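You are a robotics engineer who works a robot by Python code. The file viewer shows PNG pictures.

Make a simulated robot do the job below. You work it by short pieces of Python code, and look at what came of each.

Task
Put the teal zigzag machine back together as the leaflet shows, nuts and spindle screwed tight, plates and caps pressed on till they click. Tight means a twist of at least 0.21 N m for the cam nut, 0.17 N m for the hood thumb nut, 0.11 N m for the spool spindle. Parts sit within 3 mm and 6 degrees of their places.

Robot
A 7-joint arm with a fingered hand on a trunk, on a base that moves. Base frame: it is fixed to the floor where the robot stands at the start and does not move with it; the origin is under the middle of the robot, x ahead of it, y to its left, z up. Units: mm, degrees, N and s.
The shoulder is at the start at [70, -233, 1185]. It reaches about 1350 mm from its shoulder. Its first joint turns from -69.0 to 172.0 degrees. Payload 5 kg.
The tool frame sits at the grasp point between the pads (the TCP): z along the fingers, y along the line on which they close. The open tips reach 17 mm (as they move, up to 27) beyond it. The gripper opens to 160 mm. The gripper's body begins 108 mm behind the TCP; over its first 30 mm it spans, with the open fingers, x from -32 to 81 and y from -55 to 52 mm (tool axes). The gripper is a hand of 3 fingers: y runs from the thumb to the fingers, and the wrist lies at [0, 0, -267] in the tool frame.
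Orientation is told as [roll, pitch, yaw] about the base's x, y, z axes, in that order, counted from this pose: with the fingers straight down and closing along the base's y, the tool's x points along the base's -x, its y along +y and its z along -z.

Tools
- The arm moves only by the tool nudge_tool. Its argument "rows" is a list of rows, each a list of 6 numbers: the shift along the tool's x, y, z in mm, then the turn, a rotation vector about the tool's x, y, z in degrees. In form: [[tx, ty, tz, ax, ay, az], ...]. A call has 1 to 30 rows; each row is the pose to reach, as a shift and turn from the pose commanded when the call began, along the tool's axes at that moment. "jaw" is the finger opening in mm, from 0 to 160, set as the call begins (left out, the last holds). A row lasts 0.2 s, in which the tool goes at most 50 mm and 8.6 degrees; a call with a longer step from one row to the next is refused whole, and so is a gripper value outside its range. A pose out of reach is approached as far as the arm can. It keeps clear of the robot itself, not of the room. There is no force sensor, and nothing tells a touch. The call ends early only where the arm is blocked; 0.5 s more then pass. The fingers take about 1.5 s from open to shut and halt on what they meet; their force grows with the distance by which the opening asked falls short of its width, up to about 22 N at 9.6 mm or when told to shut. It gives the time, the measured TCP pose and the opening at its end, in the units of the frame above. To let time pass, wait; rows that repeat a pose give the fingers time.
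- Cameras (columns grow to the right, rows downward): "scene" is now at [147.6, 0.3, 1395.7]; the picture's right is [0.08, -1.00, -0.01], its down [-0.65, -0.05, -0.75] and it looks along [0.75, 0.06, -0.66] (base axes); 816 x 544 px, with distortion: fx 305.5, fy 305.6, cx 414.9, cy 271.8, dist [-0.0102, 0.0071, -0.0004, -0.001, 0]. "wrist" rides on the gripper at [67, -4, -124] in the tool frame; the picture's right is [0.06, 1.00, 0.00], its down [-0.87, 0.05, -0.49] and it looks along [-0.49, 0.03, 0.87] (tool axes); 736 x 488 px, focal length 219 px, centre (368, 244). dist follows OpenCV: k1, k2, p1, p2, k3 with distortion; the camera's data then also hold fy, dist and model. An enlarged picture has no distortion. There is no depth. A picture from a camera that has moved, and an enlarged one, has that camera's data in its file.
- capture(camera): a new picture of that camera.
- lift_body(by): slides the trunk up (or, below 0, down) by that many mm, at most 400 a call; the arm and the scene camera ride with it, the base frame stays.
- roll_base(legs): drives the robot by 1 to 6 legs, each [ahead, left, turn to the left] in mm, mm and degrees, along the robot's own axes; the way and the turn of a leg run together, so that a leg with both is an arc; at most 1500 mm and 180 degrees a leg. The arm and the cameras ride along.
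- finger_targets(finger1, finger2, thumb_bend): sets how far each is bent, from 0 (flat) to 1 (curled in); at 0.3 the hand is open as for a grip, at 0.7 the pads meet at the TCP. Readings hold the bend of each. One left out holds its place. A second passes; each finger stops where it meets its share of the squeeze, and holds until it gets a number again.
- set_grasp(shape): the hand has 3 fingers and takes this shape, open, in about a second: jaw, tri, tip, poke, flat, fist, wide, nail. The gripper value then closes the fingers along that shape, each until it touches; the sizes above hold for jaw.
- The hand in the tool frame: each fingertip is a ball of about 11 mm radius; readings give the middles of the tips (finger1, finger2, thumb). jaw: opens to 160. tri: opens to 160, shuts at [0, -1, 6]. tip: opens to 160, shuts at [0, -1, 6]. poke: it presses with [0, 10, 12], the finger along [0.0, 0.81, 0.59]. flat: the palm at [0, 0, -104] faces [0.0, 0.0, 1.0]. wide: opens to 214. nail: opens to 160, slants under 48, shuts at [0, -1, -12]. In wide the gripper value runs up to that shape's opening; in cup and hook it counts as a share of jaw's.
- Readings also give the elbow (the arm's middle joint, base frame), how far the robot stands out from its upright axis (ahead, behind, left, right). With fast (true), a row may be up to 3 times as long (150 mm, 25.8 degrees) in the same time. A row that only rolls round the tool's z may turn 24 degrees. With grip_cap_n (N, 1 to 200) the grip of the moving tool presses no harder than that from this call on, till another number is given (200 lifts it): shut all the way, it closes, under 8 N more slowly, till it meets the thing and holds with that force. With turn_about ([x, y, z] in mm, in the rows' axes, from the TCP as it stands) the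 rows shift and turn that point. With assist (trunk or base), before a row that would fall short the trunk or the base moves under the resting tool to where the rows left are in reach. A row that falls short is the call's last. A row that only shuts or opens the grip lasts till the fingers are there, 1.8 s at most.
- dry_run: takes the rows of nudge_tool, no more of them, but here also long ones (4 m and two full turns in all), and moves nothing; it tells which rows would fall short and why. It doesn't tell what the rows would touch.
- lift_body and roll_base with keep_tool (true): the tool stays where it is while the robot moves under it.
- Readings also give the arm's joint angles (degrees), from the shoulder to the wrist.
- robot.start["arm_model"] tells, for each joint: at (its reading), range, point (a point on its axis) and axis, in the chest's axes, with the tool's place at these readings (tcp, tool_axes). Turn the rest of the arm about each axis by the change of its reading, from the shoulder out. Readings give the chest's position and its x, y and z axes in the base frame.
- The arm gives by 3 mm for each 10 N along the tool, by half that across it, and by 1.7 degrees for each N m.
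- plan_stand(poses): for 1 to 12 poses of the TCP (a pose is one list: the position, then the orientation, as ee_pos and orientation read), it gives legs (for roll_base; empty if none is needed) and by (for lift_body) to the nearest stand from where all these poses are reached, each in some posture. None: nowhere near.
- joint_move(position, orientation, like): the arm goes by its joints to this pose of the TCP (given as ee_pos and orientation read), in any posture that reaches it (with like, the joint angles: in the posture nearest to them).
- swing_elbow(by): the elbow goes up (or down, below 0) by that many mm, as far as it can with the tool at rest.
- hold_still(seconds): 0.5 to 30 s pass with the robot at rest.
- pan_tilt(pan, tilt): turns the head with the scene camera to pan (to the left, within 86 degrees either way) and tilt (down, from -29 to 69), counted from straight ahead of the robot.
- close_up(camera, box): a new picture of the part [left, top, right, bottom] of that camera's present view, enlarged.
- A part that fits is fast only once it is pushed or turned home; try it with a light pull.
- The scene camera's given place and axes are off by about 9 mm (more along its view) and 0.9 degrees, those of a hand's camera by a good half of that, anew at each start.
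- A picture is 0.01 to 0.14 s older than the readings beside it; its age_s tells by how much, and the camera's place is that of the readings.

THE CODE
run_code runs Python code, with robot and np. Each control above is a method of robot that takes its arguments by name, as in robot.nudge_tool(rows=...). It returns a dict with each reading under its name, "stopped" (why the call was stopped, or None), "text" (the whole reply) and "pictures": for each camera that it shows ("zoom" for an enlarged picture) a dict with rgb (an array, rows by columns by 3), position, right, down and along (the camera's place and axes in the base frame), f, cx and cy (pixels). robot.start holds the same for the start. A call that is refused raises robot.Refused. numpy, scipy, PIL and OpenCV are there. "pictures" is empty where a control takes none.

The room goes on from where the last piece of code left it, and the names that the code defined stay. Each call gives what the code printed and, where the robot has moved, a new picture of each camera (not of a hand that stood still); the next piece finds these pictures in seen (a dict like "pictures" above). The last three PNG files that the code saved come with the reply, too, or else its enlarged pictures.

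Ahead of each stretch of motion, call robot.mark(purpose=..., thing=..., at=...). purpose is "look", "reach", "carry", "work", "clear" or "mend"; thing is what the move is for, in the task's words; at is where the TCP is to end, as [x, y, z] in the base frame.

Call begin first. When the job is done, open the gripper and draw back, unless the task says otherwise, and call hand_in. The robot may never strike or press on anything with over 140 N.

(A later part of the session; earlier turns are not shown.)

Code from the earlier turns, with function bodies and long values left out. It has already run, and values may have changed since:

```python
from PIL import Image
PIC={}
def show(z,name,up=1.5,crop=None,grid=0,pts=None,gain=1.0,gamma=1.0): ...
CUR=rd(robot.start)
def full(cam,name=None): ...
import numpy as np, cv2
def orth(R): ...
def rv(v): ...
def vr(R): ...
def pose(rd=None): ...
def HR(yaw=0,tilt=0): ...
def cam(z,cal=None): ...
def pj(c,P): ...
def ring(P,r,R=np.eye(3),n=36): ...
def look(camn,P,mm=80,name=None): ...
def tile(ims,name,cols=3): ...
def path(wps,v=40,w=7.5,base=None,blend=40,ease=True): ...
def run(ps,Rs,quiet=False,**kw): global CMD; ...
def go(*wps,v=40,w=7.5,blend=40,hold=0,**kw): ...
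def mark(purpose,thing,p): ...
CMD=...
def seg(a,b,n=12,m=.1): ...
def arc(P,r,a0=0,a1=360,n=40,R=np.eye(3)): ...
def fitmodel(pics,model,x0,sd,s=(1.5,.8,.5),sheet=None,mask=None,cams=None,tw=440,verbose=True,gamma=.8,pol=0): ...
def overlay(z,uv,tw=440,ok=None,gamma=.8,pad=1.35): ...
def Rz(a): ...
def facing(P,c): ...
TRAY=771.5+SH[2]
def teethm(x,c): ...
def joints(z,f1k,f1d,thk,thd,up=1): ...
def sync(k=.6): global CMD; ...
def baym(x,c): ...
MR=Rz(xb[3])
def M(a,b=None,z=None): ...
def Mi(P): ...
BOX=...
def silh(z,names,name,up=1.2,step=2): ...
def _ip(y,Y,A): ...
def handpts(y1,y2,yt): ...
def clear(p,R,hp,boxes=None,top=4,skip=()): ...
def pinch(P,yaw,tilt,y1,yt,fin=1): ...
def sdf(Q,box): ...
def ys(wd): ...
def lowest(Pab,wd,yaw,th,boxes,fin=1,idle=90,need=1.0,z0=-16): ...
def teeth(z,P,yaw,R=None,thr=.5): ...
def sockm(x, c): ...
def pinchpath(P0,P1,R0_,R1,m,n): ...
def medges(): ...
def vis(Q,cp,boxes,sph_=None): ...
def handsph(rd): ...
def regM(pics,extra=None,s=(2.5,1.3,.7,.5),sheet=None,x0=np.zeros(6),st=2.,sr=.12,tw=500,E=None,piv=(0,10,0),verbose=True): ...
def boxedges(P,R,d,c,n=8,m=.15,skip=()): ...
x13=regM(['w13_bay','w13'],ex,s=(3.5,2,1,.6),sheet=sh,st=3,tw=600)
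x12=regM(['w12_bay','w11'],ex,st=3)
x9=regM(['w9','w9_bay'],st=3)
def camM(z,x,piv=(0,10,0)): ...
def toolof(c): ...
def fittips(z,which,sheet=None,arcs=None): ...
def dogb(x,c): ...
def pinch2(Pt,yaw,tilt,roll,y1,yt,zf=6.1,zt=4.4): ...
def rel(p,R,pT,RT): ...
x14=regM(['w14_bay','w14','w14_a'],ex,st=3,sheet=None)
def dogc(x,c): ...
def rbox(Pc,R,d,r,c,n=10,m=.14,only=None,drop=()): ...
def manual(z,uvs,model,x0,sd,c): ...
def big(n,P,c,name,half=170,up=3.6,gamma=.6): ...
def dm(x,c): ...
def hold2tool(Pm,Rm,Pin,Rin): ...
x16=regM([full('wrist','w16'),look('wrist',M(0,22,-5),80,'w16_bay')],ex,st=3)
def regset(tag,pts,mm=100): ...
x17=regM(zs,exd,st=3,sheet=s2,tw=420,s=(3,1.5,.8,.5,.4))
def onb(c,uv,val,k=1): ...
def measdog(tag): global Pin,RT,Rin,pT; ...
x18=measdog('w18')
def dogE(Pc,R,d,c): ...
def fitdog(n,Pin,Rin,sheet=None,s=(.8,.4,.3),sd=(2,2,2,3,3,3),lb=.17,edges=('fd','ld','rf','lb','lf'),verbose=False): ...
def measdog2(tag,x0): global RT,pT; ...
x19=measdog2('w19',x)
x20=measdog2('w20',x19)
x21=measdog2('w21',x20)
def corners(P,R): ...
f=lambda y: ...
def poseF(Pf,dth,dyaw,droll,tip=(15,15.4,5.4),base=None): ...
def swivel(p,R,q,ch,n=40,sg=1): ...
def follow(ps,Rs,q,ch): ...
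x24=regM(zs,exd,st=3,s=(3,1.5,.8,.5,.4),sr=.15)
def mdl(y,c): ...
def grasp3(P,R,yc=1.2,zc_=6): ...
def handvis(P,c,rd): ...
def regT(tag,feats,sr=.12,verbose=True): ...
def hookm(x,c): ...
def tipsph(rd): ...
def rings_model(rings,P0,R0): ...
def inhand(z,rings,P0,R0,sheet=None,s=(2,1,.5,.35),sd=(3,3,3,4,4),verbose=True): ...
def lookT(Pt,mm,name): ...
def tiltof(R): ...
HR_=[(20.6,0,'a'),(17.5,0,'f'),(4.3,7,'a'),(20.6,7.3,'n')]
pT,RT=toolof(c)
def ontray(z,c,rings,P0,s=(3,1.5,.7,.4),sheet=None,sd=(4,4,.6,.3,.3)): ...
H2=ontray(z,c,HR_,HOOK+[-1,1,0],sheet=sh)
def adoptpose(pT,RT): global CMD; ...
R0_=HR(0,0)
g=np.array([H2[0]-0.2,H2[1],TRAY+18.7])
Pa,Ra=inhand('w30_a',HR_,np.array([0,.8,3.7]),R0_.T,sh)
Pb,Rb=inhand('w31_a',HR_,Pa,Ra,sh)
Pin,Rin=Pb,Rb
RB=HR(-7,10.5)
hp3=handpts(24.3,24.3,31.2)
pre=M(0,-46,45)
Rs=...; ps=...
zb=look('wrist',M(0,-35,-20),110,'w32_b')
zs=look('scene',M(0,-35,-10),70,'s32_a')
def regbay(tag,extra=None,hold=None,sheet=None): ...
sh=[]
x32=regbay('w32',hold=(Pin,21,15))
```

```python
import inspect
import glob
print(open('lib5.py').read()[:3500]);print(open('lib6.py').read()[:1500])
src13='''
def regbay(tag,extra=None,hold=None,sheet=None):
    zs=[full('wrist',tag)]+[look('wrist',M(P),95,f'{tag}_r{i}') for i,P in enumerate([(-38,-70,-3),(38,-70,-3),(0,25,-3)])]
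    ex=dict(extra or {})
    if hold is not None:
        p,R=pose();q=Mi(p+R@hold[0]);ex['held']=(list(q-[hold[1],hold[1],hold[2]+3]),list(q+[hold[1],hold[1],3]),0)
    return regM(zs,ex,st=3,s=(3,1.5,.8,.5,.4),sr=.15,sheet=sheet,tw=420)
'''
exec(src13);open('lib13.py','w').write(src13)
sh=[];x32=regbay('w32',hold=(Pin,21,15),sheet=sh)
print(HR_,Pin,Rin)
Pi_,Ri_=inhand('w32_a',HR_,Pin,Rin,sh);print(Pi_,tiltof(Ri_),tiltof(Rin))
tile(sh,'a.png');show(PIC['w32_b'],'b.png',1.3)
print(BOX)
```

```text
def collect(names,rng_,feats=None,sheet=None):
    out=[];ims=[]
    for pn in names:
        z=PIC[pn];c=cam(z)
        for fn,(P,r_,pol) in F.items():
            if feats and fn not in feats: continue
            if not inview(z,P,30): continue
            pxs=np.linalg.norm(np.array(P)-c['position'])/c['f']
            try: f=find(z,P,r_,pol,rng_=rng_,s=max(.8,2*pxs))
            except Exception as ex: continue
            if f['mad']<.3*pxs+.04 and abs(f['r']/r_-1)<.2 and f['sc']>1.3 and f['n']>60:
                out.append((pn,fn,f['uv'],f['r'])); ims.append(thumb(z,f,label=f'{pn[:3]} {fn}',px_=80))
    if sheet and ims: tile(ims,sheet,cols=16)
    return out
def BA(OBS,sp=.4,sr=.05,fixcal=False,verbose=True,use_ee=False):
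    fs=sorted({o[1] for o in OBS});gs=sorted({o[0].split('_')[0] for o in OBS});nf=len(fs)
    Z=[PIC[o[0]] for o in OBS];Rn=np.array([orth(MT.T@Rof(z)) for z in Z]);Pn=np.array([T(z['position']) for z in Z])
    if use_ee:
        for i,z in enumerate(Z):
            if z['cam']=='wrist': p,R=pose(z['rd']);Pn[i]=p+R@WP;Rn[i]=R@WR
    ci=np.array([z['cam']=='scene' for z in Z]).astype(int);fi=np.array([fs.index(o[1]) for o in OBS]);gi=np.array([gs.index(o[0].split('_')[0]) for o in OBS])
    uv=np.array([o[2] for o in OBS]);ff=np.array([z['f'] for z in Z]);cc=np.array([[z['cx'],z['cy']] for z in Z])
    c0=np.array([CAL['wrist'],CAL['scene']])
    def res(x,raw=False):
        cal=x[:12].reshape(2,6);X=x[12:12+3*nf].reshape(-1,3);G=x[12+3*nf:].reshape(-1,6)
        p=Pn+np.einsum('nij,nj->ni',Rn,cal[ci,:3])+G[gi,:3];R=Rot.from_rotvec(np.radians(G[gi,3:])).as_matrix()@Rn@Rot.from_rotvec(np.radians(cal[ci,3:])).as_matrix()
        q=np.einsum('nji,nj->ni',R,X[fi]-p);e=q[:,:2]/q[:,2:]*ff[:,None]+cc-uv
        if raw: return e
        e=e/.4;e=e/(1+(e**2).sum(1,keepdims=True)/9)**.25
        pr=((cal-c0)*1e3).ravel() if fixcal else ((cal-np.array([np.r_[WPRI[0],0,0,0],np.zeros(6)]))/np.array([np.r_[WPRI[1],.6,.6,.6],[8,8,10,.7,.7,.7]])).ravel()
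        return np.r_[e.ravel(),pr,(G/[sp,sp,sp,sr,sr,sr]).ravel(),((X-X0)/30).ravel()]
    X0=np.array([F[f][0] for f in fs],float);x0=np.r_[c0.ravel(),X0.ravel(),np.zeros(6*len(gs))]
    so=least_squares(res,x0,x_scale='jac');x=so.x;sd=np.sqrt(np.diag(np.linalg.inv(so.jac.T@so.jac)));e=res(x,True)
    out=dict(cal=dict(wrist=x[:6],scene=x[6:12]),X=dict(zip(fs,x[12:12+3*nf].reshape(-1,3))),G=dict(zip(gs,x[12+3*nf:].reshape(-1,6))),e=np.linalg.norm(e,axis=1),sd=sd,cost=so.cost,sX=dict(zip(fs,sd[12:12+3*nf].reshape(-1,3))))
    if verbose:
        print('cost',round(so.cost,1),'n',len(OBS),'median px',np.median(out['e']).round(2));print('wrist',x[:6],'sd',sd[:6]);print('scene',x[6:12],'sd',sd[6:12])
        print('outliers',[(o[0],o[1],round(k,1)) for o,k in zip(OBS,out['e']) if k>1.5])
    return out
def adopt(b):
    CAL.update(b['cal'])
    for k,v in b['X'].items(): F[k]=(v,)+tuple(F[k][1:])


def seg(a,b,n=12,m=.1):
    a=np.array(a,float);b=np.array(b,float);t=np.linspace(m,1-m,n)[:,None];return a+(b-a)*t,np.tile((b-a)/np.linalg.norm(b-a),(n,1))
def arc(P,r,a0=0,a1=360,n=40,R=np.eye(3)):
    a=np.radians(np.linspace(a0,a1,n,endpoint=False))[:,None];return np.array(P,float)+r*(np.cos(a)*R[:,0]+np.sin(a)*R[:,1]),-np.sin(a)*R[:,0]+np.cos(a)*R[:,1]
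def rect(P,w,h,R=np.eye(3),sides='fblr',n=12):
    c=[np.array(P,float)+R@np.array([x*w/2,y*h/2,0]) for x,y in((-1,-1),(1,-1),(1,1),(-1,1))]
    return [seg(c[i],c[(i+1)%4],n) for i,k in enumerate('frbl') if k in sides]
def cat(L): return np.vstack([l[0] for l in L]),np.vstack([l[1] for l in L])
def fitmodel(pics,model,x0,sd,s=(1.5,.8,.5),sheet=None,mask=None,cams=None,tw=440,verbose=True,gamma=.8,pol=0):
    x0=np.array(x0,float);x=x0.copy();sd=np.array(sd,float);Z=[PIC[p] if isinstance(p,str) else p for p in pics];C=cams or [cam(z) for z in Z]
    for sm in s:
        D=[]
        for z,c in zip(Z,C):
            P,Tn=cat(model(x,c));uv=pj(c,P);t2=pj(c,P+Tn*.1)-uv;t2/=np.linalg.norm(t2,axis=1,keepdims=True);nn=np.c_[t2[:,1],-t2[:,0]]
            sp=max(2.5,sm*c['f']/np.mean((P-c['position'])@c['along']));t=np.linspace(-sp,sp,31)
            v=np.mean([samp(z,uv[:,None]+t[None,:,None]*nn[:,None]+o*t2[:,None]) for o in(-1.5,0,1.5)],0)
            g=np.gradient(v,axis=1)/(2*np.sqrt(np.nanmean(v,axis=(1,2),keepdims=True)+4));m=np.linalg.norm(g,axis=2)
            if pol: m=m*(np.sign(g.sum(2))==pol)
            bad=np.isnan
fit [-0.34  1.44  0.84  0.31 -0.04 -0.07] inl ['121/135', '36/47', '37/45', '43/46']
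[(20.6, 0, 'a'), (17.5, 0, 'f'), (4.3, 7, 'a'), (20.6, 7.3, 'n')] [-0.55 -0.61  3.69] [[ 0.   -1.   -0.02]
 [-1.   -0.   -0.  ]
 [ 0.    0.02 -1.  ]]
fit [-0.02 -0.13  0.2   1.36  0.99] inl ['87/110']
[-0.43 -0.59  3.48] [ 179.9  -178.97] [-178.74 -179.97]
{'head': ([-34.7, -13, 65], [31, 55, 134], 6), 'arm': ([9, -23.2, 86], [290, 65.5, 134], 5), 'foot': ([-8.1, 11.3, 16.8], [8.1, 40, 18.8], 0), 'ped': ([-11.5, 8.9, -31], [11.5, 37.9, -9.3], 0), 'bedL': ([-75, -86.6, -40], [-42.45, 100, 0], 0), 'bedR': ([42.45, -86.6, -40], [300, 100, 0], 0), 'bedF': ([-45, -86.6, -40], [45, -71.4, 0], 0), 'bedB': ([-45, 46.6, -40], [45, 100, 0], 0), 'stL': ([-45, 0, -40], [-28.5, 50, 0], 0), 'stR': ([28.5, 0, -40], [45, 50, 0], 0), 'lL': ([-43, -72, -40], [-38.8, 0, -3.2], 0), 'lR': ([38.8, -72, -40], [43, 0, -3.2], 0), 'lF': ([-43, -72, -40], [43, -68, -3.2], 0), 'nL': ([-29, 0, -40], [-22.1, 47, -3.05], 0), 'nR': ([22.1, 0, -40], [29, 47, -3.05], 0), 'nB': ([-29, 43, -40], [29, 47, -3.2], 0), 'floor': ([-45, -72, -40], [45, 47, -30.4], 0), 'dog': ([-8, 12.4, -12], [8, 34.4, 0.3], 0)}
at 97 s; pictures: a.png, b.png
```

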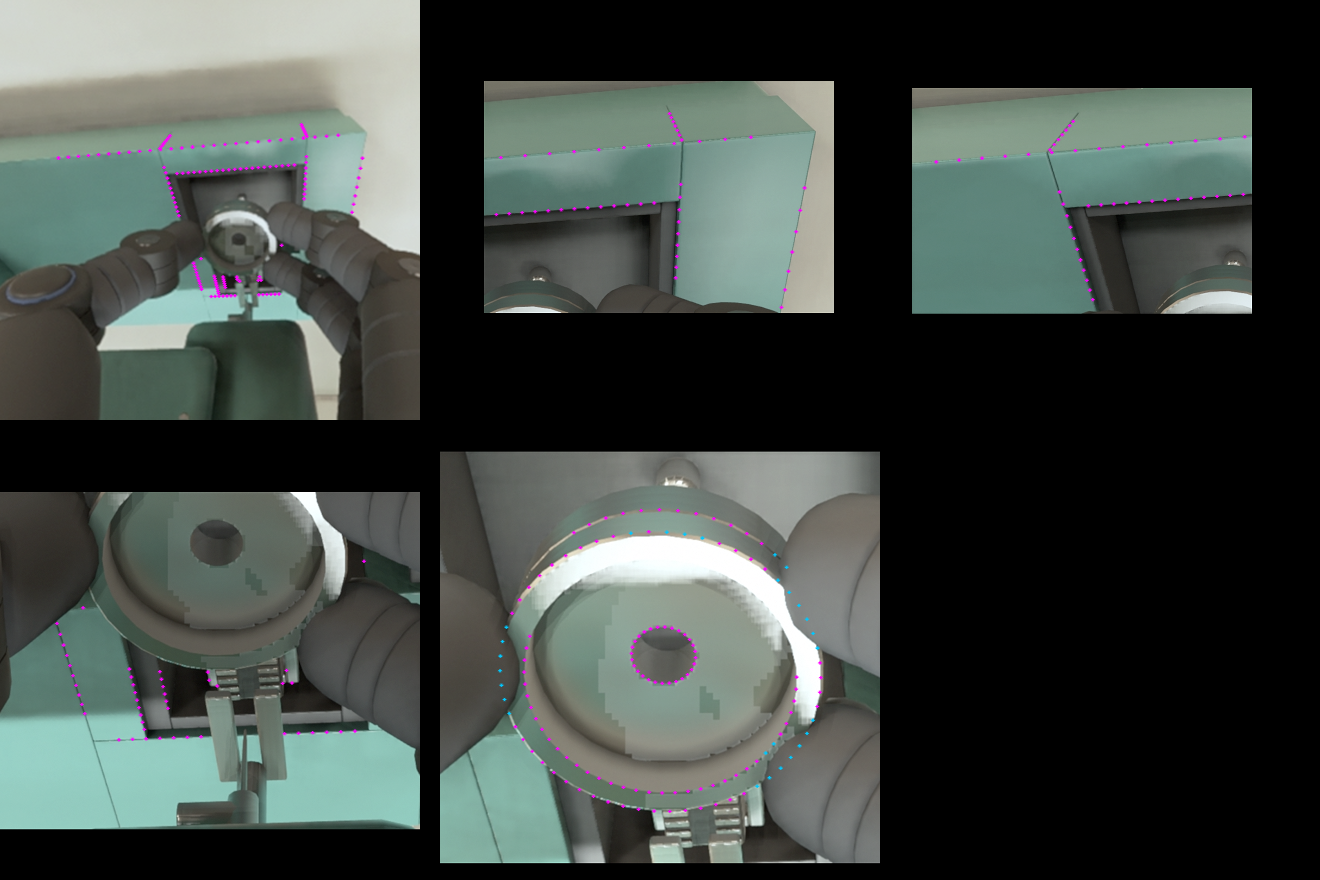

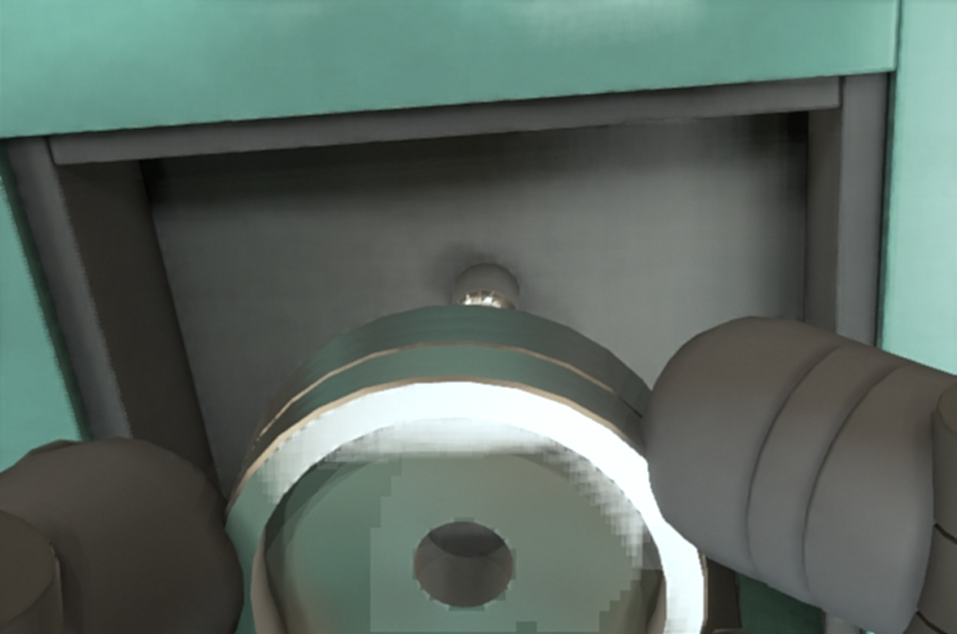

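```python
print([k for k in PIC if 'bay' in k or k.startswith('w2') or k.startswith('w1')])
z=look('wrist',M((0,-35.3,-27)),25,'w32_c');c=camM(z,x32)
pts=[pj(c,M(arc((0,-35.3,-30.3),4.0,n=24)[0])),pj(c,M(arc((0,-35.3,-22.5),4.0,n=24)[0]))]
uv=pj(c,M((0,-35.3,-27)))[0]
show(z,'a.png',3,crop=(uv[0]-130,uv[1]-110,uv[0]+130,uv[1]+110),pts=pts,gamma=.7)
ims=[]
for k in ('s1_bay','s2_bay','s10_bay'):
    c_=cam(PIC[k]);ims.append(overlay(PIC[k],np.vstack([pj(c_,M(arc((0,-35.3,-30.3),4.0,n=12)[0])),pj(c_,M(arc((0,-35.3,-22.5),4.0,n=12)[0]))]),420,pad=3))
tile(ims,'b.png')
```

```text
['s0_bay', 'w1', 'w1_tray', 'w1_a', 'w1_b', 'w1_c', 'w1_d', 'w1_e', 's1_bay', 'w2', 's2_bay', 's3_bay', 'w3_bay', 'w4_bay', 'w9_bay', 'w10', 'w10_a', 's10_bay', 'w11_a', 'w11', 'w12_bay', 'w12_a', 's12_bay', 'w13', 'w13_a', 'w13_bay', 'w14_a', 'w14_bay', 'w14', 'w15_a', 'w16_a', 'w16', 'w16_bay', 'w17', 'w17_bay', 'w17_a', 'w17_r0', 'w17_r1', 'w17_r2', 'w17_r3', 'w18', 'w18_r0', 'w18_r1', 'w18_r2', 'w18_r3', 'w18_r4', 'w19', 'w19_r0', 'w19_r1', 'w19_r2', 'w19_r3', 'w19_r4', 'w20', 'w20_r0', 'w20_r1', 'w20_r2', 'w20_r3', 'w20_r4', 'w21', 'w21_r0', 'w21_r1', 'w21_r2', 'w21_r3', 'w21_r4', 'w21_z', 'w22_a', 'w23_a', 'w24', 'w24_r0', 'w24_r1', 'w24_r2', 'w25_a', 'w25', 'w25_red', 'w25_nutC', 'w25_nut1', 'w25_nut2', 'w25_bobbin', 'w25_hoodL', 'w25_hoodR', 'w25_yellow', 'w25_gear', 'w25_b', 'w26_a', 'w27_a', 'w28_a', 'w29', 'w29_red', 'w29_nutC', 'w29_nut1', 'w29_nut2', 'w29_bobbin', 'w29_hoodL', 'w29_yellow', 'w29_gear', 'w29_a']
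at 97 s; pictures: a.png, b.png
```

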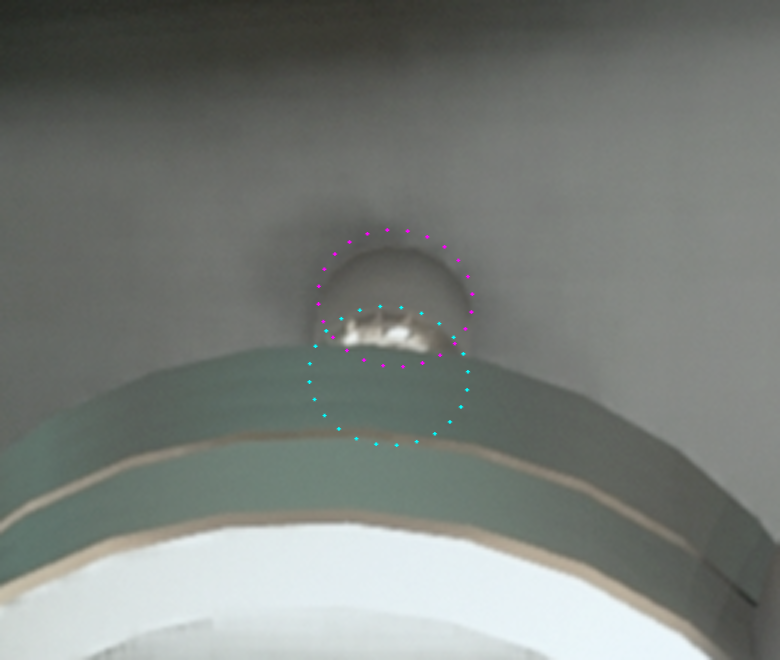

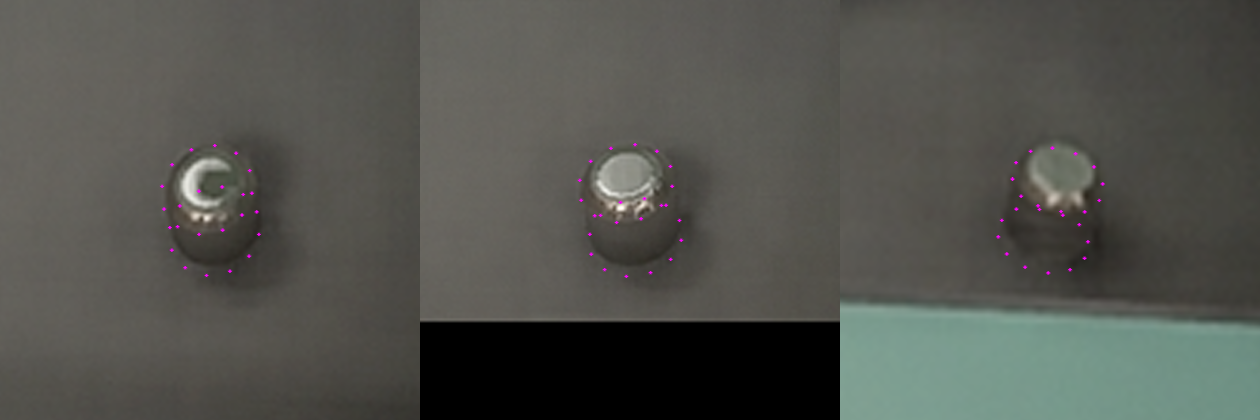

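```python
ims=[];keep=[]
regs={'w9':x9,'w12':x12,'w13':x13,'w14':x14,'w16':x16,'w17':x17,'w18':x18,'w19':x19,'w20':x20,'w21':x21,'w24':x24}
print({k:np.round(v,1) for k,v in regs.items()})
for k,z in PIC.items():
    g=k.split('_')[0]
    if g in regs and len(regs[g])==6 and k!=g:
        c=camM(z,regs[g]);uv=pj(c,M((0,-35.3,-25)))[0];h,w=z['rgb'].shape[:2]
        if 20<uv[0]<w-20 and 20<uv[1]<h-20:
            im=overlay(z,np.vstack([pj(c,M(arc((0,-35.3,-30.3),4.0,n=12)[0])),pj(c,M(arc((0,-35.3,-22.5),4.0,n=12)[0]))]),260,pad=2.2,gamma=.7);cv2.putText(im,k+str(np.round(Mi(c['position']))),(2,12),0,.4,(255,255,0),1);ims.append(im)
tile(ims,'a.png',cols=5)
```

```text
{'w9': array([-0.3,  1.5,  0.3,  0.2, -0. ,  0.1]), 'w12': array([-1.8,  0.9, -1. ,  0.3, -0.3, -0. ]), 'w13': array([-1.1,  1.3,  1.6,  0.1, -0.2, -0.1]), 'w14': array([-0.4,  2. ,  1. ,  0.1,  0. , -0. ]), 'w16': array([-1.2,  0.9,  0.7,  0.1, -0.1, -0. ]), 'w17': array([ 0.9,  0.4,  1.3,  0.1, -0.2, -0.1]), 'w18': array([-0.7,  0.8,  0.6,  0.1, -0.1, -0.3]), 'w19': array([-1.2,  0.2,  2.8,  0.1, -0.2, -0.1]), 'w20': array([-0.3, -0.5,  1.2,  0.1, -0.2, -0.1]), 'w21': array([-0.3, -0.5,  1.3,  0.2, -0.2, -0.1]), 'w24': array([-0.1, -0. ,  0.6,  0.1, -0. , -0.2])}
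at 97 s; pictures: a.png
```

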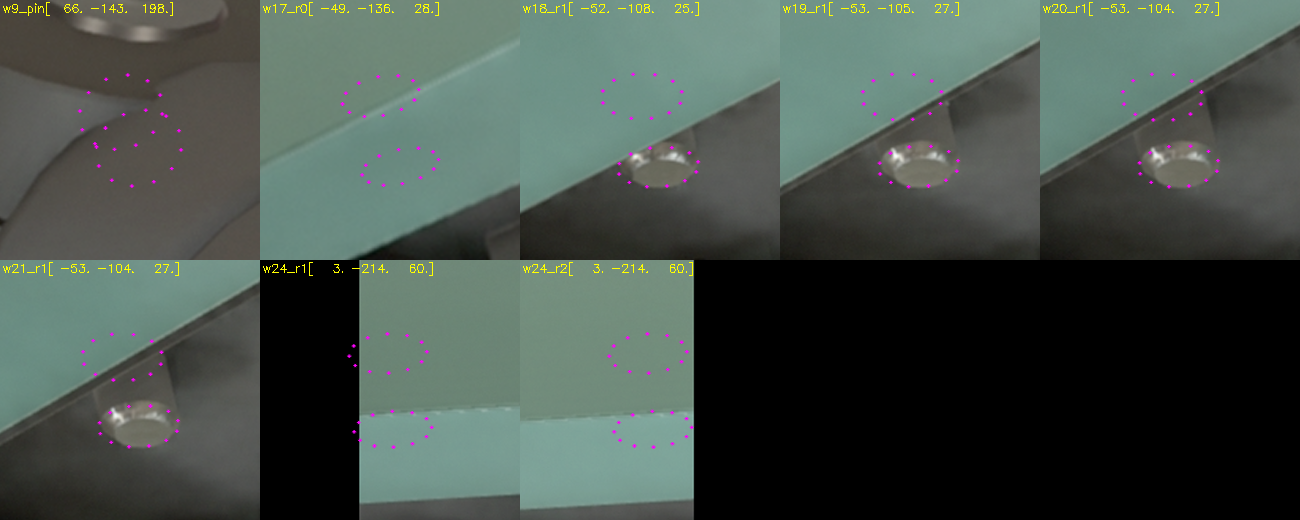

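```python
def pinm(x,c):
    a,b,zt,rt,r_,zf=x;P=M((a,b,zt));an=c.setdefault('a0',facing(P,c));L=[]
    if 't' in c['k']: L.append(arc(P,rt,n=30))
    if 'c' in c['k']: L.append(arc(M((a,b,zt-(r_-rt))),r_,an-80,an+80,14))
    if 'f' in c['k']: L.append(arc(M((a,b,zf)),r_,an-80,an+80,16))
    for s in(-1,1):
        o=r_*np.array([np.cos(np.radians(an+s*89)),np.sin(np.radians(an+s*89)),0]);L.append(seg(M((a,b,zt-2))+o,M((a,b,-26.5))+o,6))
    return L
zs=[];cs=[]
for k,x_,kk in (('w20_r1',x20,'tc'),('w21_r1',x21,'tc'),('w19_r1',x19,'tc'),('w32_c',x32,'f')):
    c=camM(k,x_);c['k']=kk;zs.append(PIC[k]);cs.append(c)
for k in ('s1_bay','s2_bay','s10_bay'):
    x_=regM([k],verbose=True);c=camM(k,x_);c['k']='tcf';zs.append(PIC[k]);cs.append(c)
sh=[];xpin=fitmodel(zs,pinm,[0,-35.3,-21,2.8,3.8,-29.5],[1,1,1,.5,.5,1],s=(.8,.5,.35,.3),cams=cs,sheet=sh,tw=300);tile(sh,'a.png',4)
```

```text
fit [ 0.22 -0.17  0.39  0.2  -0.03 -0.04] inl ['256/271']
fit [-0.09  0.12 -0.07  0.02 -0.03 -0.  ] inl ['244/253']
fit [ 0.09 -0.34  0.97  0.02 -0.1  -0.09] inl ['270/285']
fit [  0.15 -34.47 -22.17   2.85   3.66 -30.77] inl ['36/50', '42/51', '34/53', '15/22', '36/62', '32/59', '43/61']
at 97 s; pictures: a.png
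```

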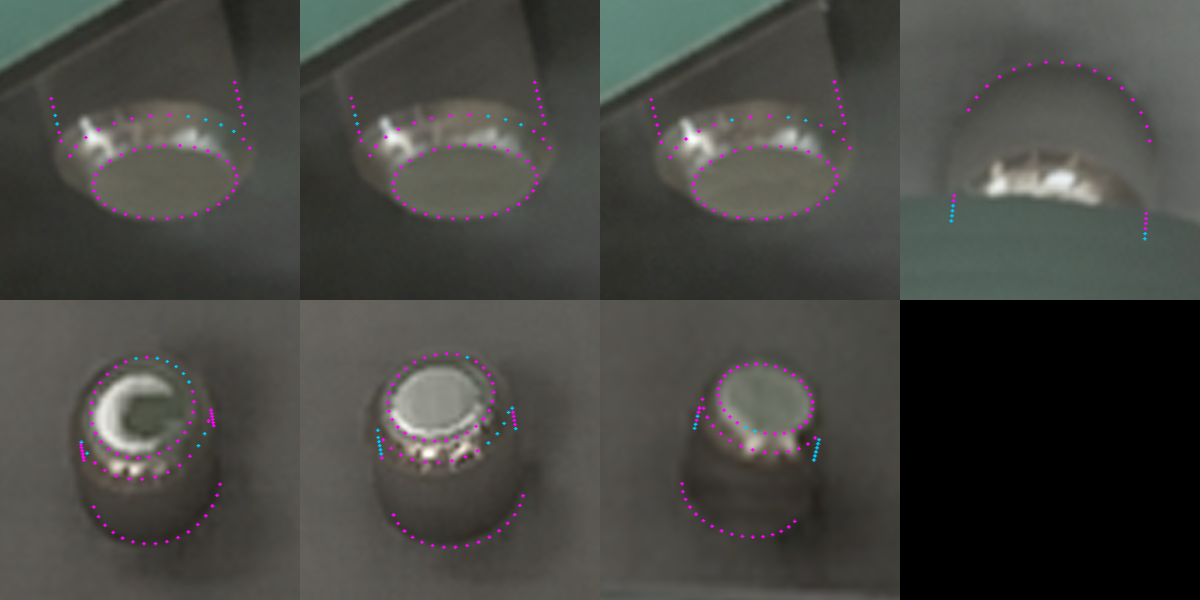

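```python
xpin=fitmodel(zs,pinm,[0,-34.4,-22.2,2.8,4.0,-30.5],[1,1,1,.02,.02,1],s=(.4,.3,.25),cams=cs)
PIN=np.array([xpin[0],xpin[1],xpin[2]]);Pin,Rin=Pi_,Ri_
print(CUR['fingertips'],CUR['opening'] if 'opening' in CUR else CUR.keys())
tp=np.array(CUR['fingertips']);hp=handpts(tp[0][1]+1.5,tp[1][1]+1.5,-tp[2][1]+1.5)
out=[]
for yaw in range(-30,31,5):
  for tl in (4,6,8,10,12):
    for ro in (-4,0,4):
        R=HR(yaw,tl)@rv([ro,0,0]);Rh=R@Rin;bot=R@Pin-Rh[:,2]*15
        for zb in np.arange(-20,0,1.):
            p=M((PIN[0],PIN[1],zb))-bot;c=clear(p,R,hp,top=16)
            hi=min([e[0] for e in c if e[2] in('head','arm','foot')]+[99]);lo=min([e[0] for e in c if e[2] not in('head','arm','foot')]+[99])
            if lo>.5:
                if hi>1.5: out.append((zb,round(np.degrees(np.arccos(Rh[2,2])),1),yaw,tl,ro,hi,c[:3]))
                break
out.sort(key=lambda o:o[0]+o[1]*.7)
for o in out[:14]: print(o)
Image.fromarray(np.zeros((8,8,3),np.uint8)).save('a.png')
```

```text
fit [  0.05 -34.83 -21.98   2.81   3.99 -29.55] inl ['50/55', '51/56', '48/55', '21/24', '36/63', '30/54', '41/66']
[[14.6, 24.3, 5.1], [-14.6, 24.2, 6.1], [1.0, -31.2, 5.4]] dict_keys(['stopped', 'time_s', 'ee_pos', 'orientation', 'gripper_width', 'shape', 'bend', 'fingertips', 'joint angles', 'elbow', "joints allow a turn about the tool's z of", 'trunk travel left (down, up)', 'robot x, y, heading', 'stands out', 'chest position', 'chest axes', 'head pan, tilt'])
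(np.float64(-7.0), np.float64(8.2), -10, 8, 0, 2.6, [(0.8, 'thtip', 'lR'), (0.9, 'f1tip', 'lL'), (1.2, 'f1d', 'lL')])
(np.float64(-6.0), np.float64(8.2), -5, 8, 0, 1.6, [(1.3, 'thtip', 'bedR'), (1.6, 'palm', 'arm'), (2.4, 'f1tip', 'lL')])
(np.float64(-7.0), np.float64(10.5), 5, 10, 4, 3.5, [(1.0, 'f1d', 'bedL'), (2.4, 'thtip', 'bedR'), (2.8, 'f1tip', 'lL')])
(np.float64(-8.0), np.float64(12.5), 10, 12, 4, 5.6, [(1.0, 'f1d', 'bedL'), (1.1, 'f1tip', 'lF'), (1.5, 'thtip', 'lR')])
(np.float64(-5.0), np.float64(8.6), -5, 8, 4, 2.3, [(1.0, 'f1d', 'bedL'), (1.3, 'f1tip', 'lL'), (2.3, 'palm', 'arm')])
(np.float64(-6.0), np.float64(10.1), -10, 10, 0, 7.5, [(1.0, 'f1tip', 'lL'), (1.5, 'f1d', 'bedL'), (1.6, 'thtip', 'lR')])
(np.float64(-6.0), np.float64(10.1), -5, 10, 0, 6.2, [(1.2, 'thtip', 'lR'), (2.0, 'f1tip', 'lL'), (2.1, 'f1d', 'lL')])
(np.float64(-6.0), np.float64(10.1), 0, 10, 0, 4.8, [(0.9, 'thtip', 'bedR'), (3.0, 'f1d', 'lL'), (3.0, 'thd', 'bedR')])
(np.float64(-6.0), np.float64(10.1), 5, 10, 0, 2.1, [(0.8, 'thtip', 'bedR'), (2.1, 'palm', 'arm'), (2.8, 'thd', 'bedR')])
(np.float64(-6.0), np.float64(10.5), 0, 10, 4, 5.7, [(0.6, 'f1d', 'bedL'), (1.7, 'f1tip', 'lL'), (3.2, 'thtip', 'bedR')])
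(np.float64(-4.0), np.float64(8.6), -10, 8, 4, 3.4, [(1.0, 'f1tip', 'lL'), (1.1, 'f1d', 'bedL'), (3.4, 'palm', 'arm')])
(np.float64(-5.0), np.float64(10.1), -15, 10, 0, 4.8, [(0.9, 'f1tip', 'lL'), (1.4, 'f1d', 'bedL'), (2.9, 'thtip', 'lR')])
(np.float64(-6.0), np.float64(12.1), -10, 12, 0, 11.5, [(0.7, 'f1tip', 'lL'), (0.9, 'f1d', 'bedL'), (1.6, 'thtip', 'lR')])
(np.float64(-6.0), np.float64(12.1), -5, 12, 0, 10.9, [(1.2, 'thtip', 'lR'), (1.6, 'f1d', 'lL'), (1.7, 'f1tip', 'lL')])
at 97 s; pictures: a.png
```

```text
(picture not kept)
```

```python
PIN=np.array([.1,-34.7,-22.1])
pT,RT=toolof(camM('w32',x32));print(Mi(pT),Mi(CMD[0]),vr(RT@CMD[1].T));adoptpose(pT,RT)
RB=HR(-8,9);Rh=RB@Rin;bot=RB@Pin-Rh[:,2]*13.5
p=M((PIN[0],PIN[1],-3))-bot;print(Mi(p),clear(p,RB,hp))
mark('carry','hook',p)
go((p+[0,-1,12],RB),(p,RB),v=12,blend=8)
sh=[];x33=regbay('w33',hold=(Pin,21,15),sheet=sh)
lookT(Pin,60,'w33_a');Pi_,Ri_=inhand('w33_a',HR_,Pin,Rin,sh)
pT,RT=toolof(camM('w33',x33));Rh=RT@Ri_;print('tcp',Mi(pT),'hole',Mi(pT+RT@Pi_-Rh[:,2]*13.5),tiltof(MR.T@Rh),clear(pT,RT,hp));tile(sh,'a.png')
```

```text
[ -2.4  -46.1   44.43] [ -1.53 -46.28  44.73] [-0.32  0.   -0.12]
[ -0.73 -37.71  13.7 ] [(2.5, 'thtip', 'bedR'), (2.6, 'f1tip', 'lL'), (3.1, 'f1d', 'bedL'), (4.7, 'thd', 'bedR')]
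t 98.1 stop None T [-27.77 423.2  835.3 ] ori [-0.2, -9.4, 23.6] w 32.6 tips [[14.6, 24.3, 5.1], [-14.6, 24.2, 6.1], [1.0, -31.2, 5.4]] q [103.3, 16.5, -118.0, 121.7, -66.4, -10.3, 110.1] elb [ 335.88  421.15 1391.2 ]
  err [-0.51  0.14  0.25] [ 0.37 -0.25 -0.03]
fit [-0.79  0.8   0.39  0.21  0.07 -0.1 ] inl ['175/198', '38/44', '37/43', '89/116']
fit [-0.2  -0.23  0.22  0.49 -0.63] inl ['84/112']
tcp [  0.23 -37.16  13.83] hole [  1.04 -34.25  -2.66] [-1.27 -9.63] [(1.9, 'thtip', 'bedR'), (3.4, 'f1tip', 'lL'), (3.9, 'f1d', 'bedL'), (4.4, 'thd', 'bedR')]
at 98 s; pictures: scene, wrist, a.png
```

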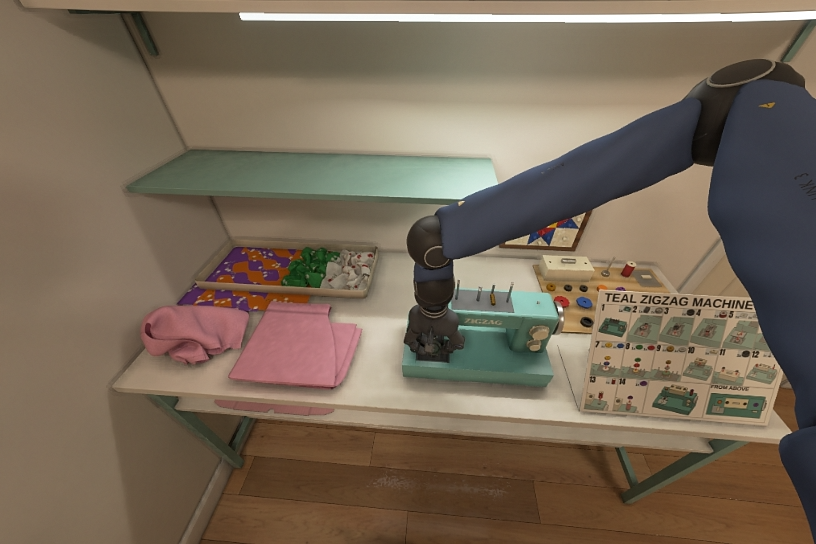

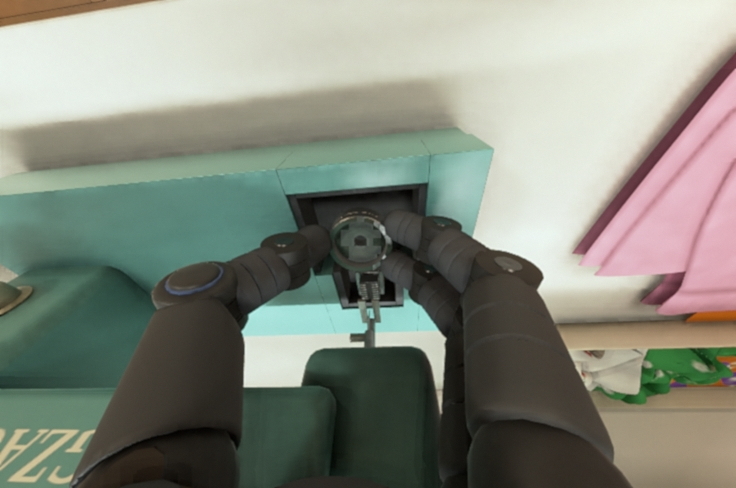

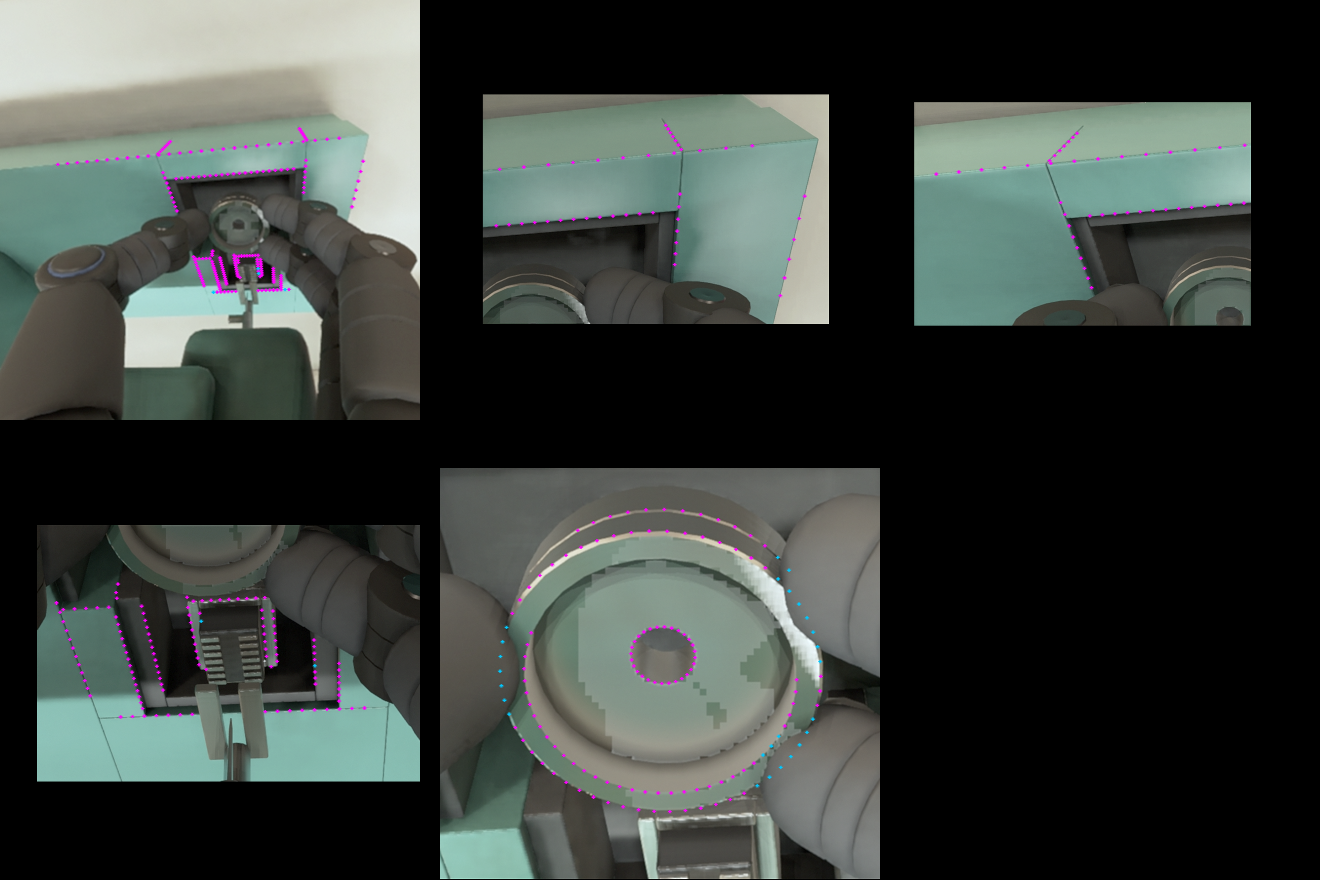

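```python
Pin=(Pin+Pi_)/2;Rin=orth((Rin+Ri_)/2)
adoptpose(pT,RT);Rh=RT@Rin;h=Mi(pT+RT@Pin-Rh[:,2]*13.5);print(h)
p=pT+MR@(np.array([PIN[0],PIN[1],-5.3])-h);print(clear(p,RT,hp))
mark('carry','hook',p);go((p,RT),hold=1)
sh=[];x34=regbay('w34',hold=(Pin,21,15),sheet=sh)
lookT(Pin,60,'w34_a');Pi_,Ri_=inhand('w34_a',HR_,Pin,Rin,sh)
pT,RT=toolof(camM('w34',x34));Rh=RT@Rin;print('tcp',Mi(pT),'hole',Mi(pT+RT@Pin-Rh[:,2]*13.5),tiltof(MR.T@Rh),clear(pT,RT,hp));tile(sh,'a.png')
```

```text
[  1.07 -34.18  -2.76]
[(0.8, 'thtip', 'lR'), (1.2, 'f1d', 'lL'), (1.2, 'f1tip', 'lL'), (2.8, 'thd', 'bedR')]
t 98.9 stop None T [-28.42 424.42 833.7 ] ori [-0.2, -9.4, 23.6] w 32.6 tips [[14.6, 24.3, 5.1], [-14.6, 24.2, 6.1], [1.0, -31.2, 5.4]] q [103.1, 16.4, -118.0, 121.6, -66.4, -10.5, 110.1] elb [ 330.46  421.31 1388.9 ]
  err [-1.16  1.32  1.05] [ 0.27 -0.07 -0.16]
fit [-1.1  -0.12 -0.75  0.1  -0.01 -0.01] inl ['177/205', '37/45', '37/43', '85/121']
fit [-0.06 -0.03 -0.01  0.48 -0.05] inl ['83/112']
tcp [ -0.86 -37.25  11.87] hole [ -0.03 -34.26  -4.72] [-0.87 -9.48] [(1.3, 'thtip', 'lR'), (1.4, 'f1tip', 'lL'), (1.7, 'f1d', 'bedL'), (3.3, 'thd', 'bedR')]
at 99 s; pictures: scene, wrist, a.png
```

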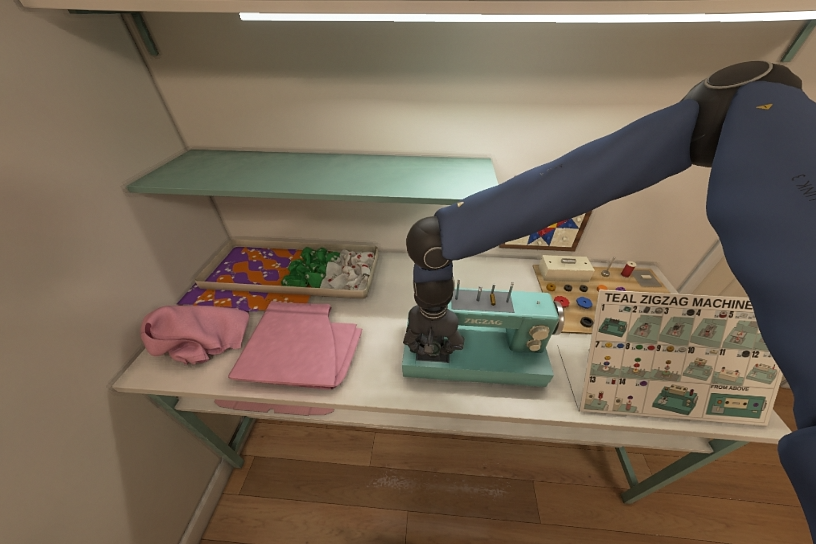

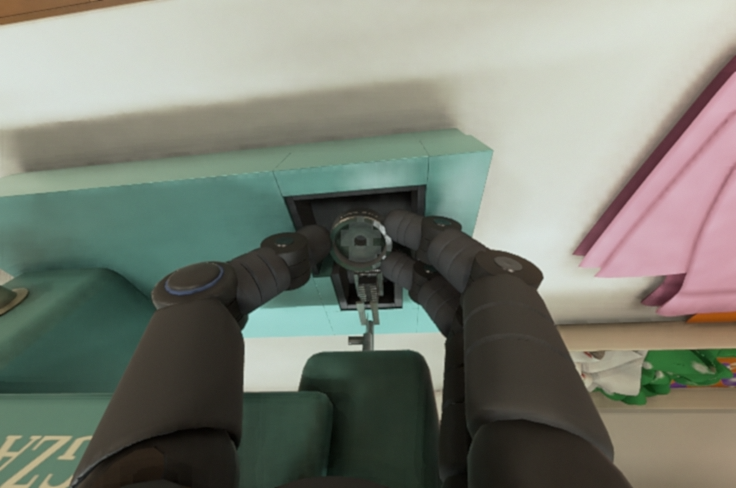

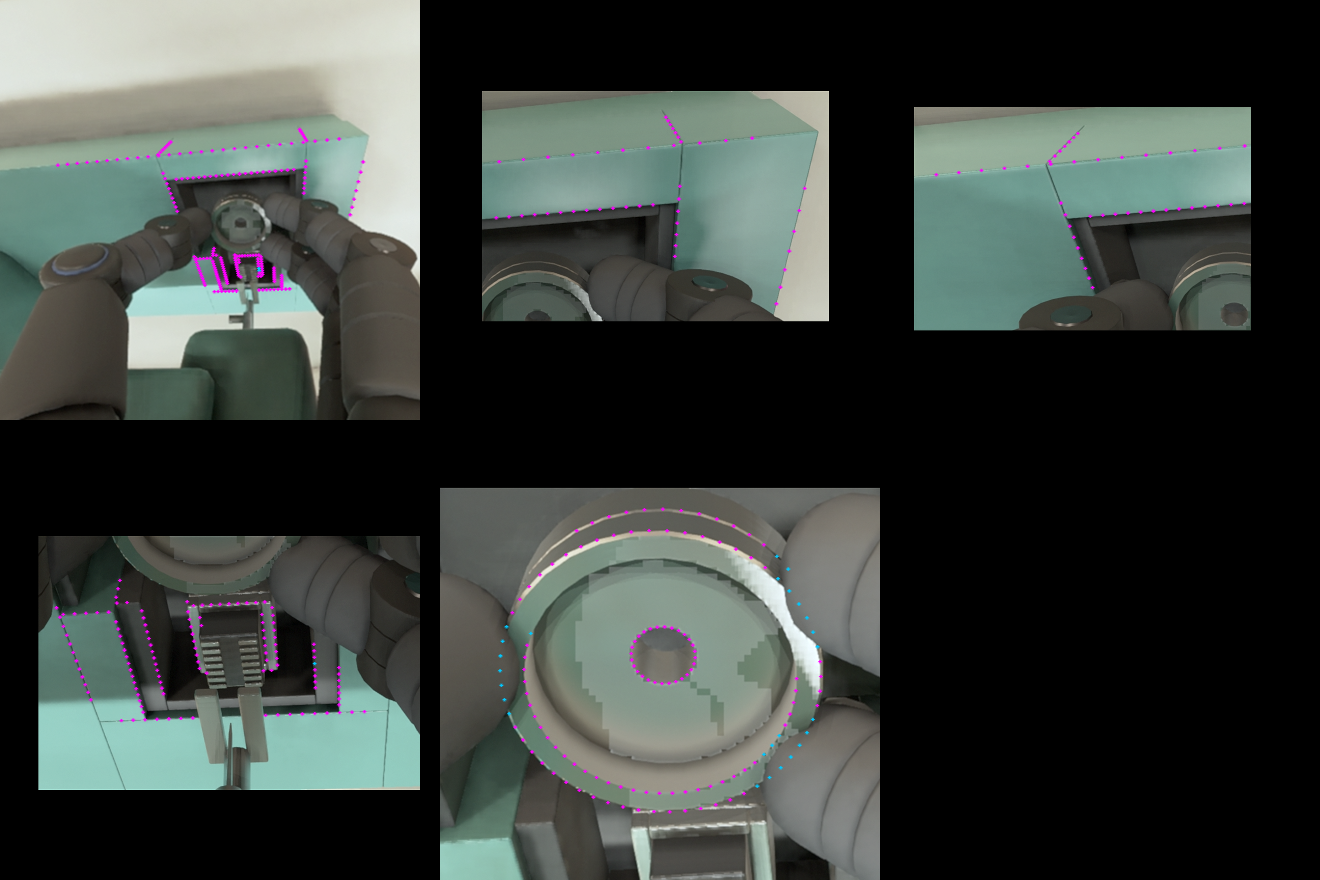

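```python
adoptpose(pT,RT);p=pT+MR@np.array([.15,-.9,-.3]);mark('carry','hook',p);go((p,RT),hold=1)
x35=regbay('w35',hold=(Pin,21,15));pT,RT=toolof(camM('w35',x35));Rh=RT@Rin;h=Mi(pT+RT@Pin-Rh[:,2]*13.5);print(h)
if abs(h[0]-.1)<.5 and abs(h[1]+35)<.5:
    mark('clear','hook',p);go((CMD[0],CMD[1]),jaw=39.5,hold=2)
z=look('wrist',M((0,-34.7,-15)),90,'w36_a');show(z,'a.png',1.3,gamma=.8)
```

```text
t 99.4 stop None T [-27.12 422.33 833.2 ] ori [-0.2, -9.4, 23.6] w 32.6 tips [[14.6, 24.3, 5.1], [-14.6, 24.2, 6.1], [1.0, -31.2, 5.4]] q [103.1, 16.4, -118.0, 121.8, -66.4, -10.6, 110.3] elb [ 330.46  421.31 1388.9 ]
  err [ 0.1  -0.29  0.27] [ 0.23 -0.12 -0.15]
fit [-0.35  0.85  0.15  0.23 -0.09 -0.07] inl ['184/207', '35/43', '34/42', '96/125']
[  0.06 -35.36  -5.21]
t 100.8 stop None T [-28.07 423.85 833.5 ] ori [-0.2, -9.4, 23.6] w 39.0 tips [[14.1, 27.9, 6.6], [-14.5, 26.7, 5.1], [0.4, -33.4, 3.6]] q [103.1, 16.4, -118.0, 121.8, -66.4, -10.5, 110.2] elb [ 330.46  421.31 1388.9 ]
  err [-0.85  1.23  0.57] [ 0.23 -0.12 -0.15]
at 101 s; pictures: scene, wrist, a.png
```

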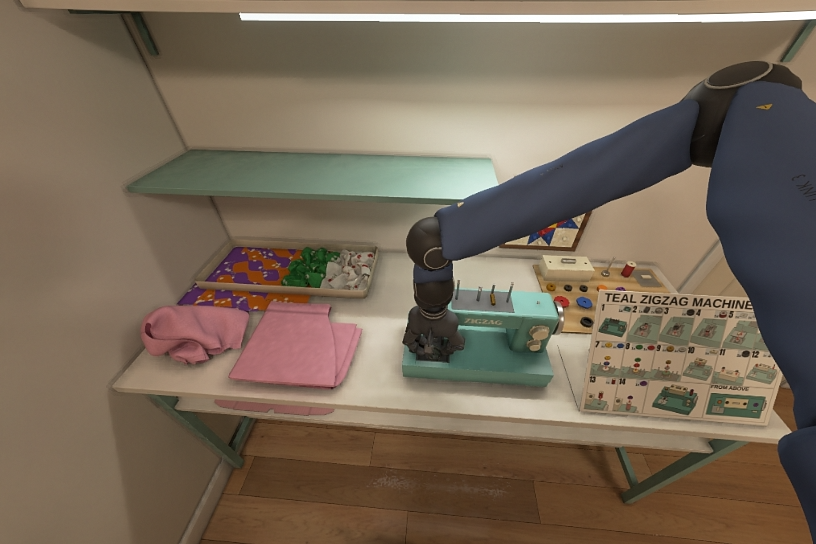

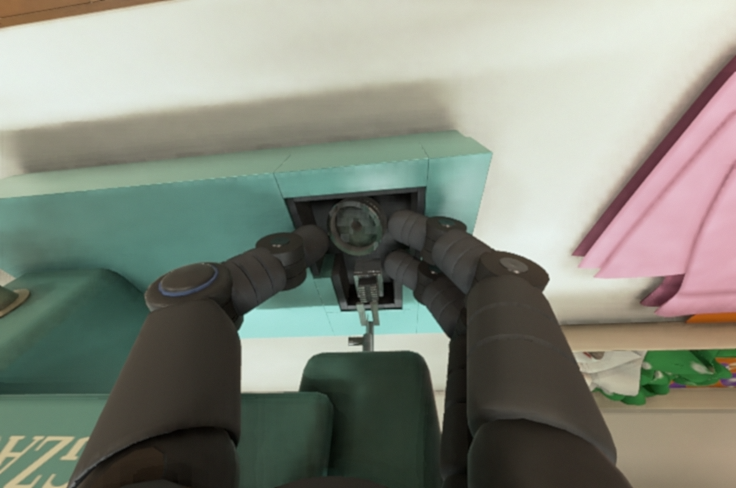

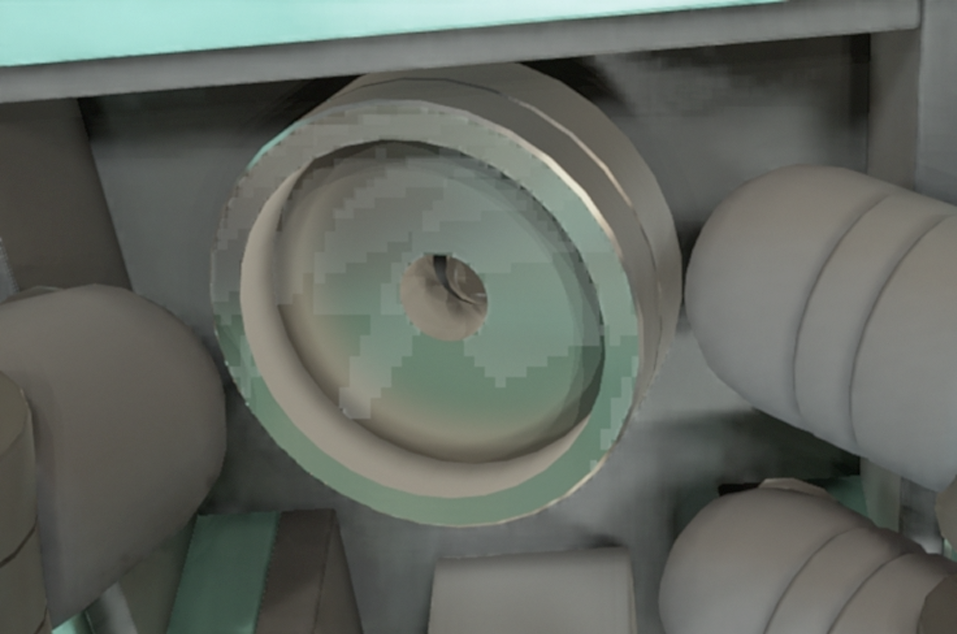

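```python
BOX0=dict(BOX)
x36=regbay('w36',extra={'hk':('cyl',(2,-35),23,-8)})
def fithook(tag,x,P0,R0,sheet=None,s=(3,2,1,.5,.35),sd=(4,4,4,12,12),rings=None,extraz=()):
    z=PIC[tag];c=camM(z,x);S=handsph(z['rd'])
    y=fitmodel([z],rings_model(rings or HR_,P0,R0),np.zeros(5),sd,s=s,cams=[c],sheet=sheet,mask=lambda P,c:vis(Mi(P),Mi(c['position']),{k:BOX[k] for k in('bedF','lF')},S),tw=600)
    P=P0+R0@y[:3];R=R0@rv([y[3],y[4],0]);return P,R
sh=[]
P_,R_=fithook('w36_a',x36,M((5,-35.5,-7.5)),MR@rv([2,20,0]),sh)
print(Mi(P_),tiltof(MR.T@R_),'bottom hole',Mi(P_-15*R_[:,2]),'lowest',Mi(ring(P_-15*R_[:,2],20.6,R_))[:,2].min())
z=look('scene',M((0,-34.7,-15)),90,'s36_a');sh.append(cv2.resize(z['rgb'],None,fx=.9,fy=.9));tile(sh,'a.png')
z=look('wrist',P_-7*R_[:,2],20,'w36_b');show(z,'b.png',1.2,gamma=.8)
```

```text
fit [-0.38 -0.23  0.76  0.23 -0.08 -0.04] inl ['205/229', '40/45', '35/42', '115/146']
fit [ 2.68 -0.64 -2.13  5.68 -0.75] inl ['66/117']
[  6.78 -36.05 -10.44] [19.28 -8.09] bottom hole [  1.87 -34.06 -24.47] lowest -31.750164939637443
at 101 s; pictures: a.png, b.png
```

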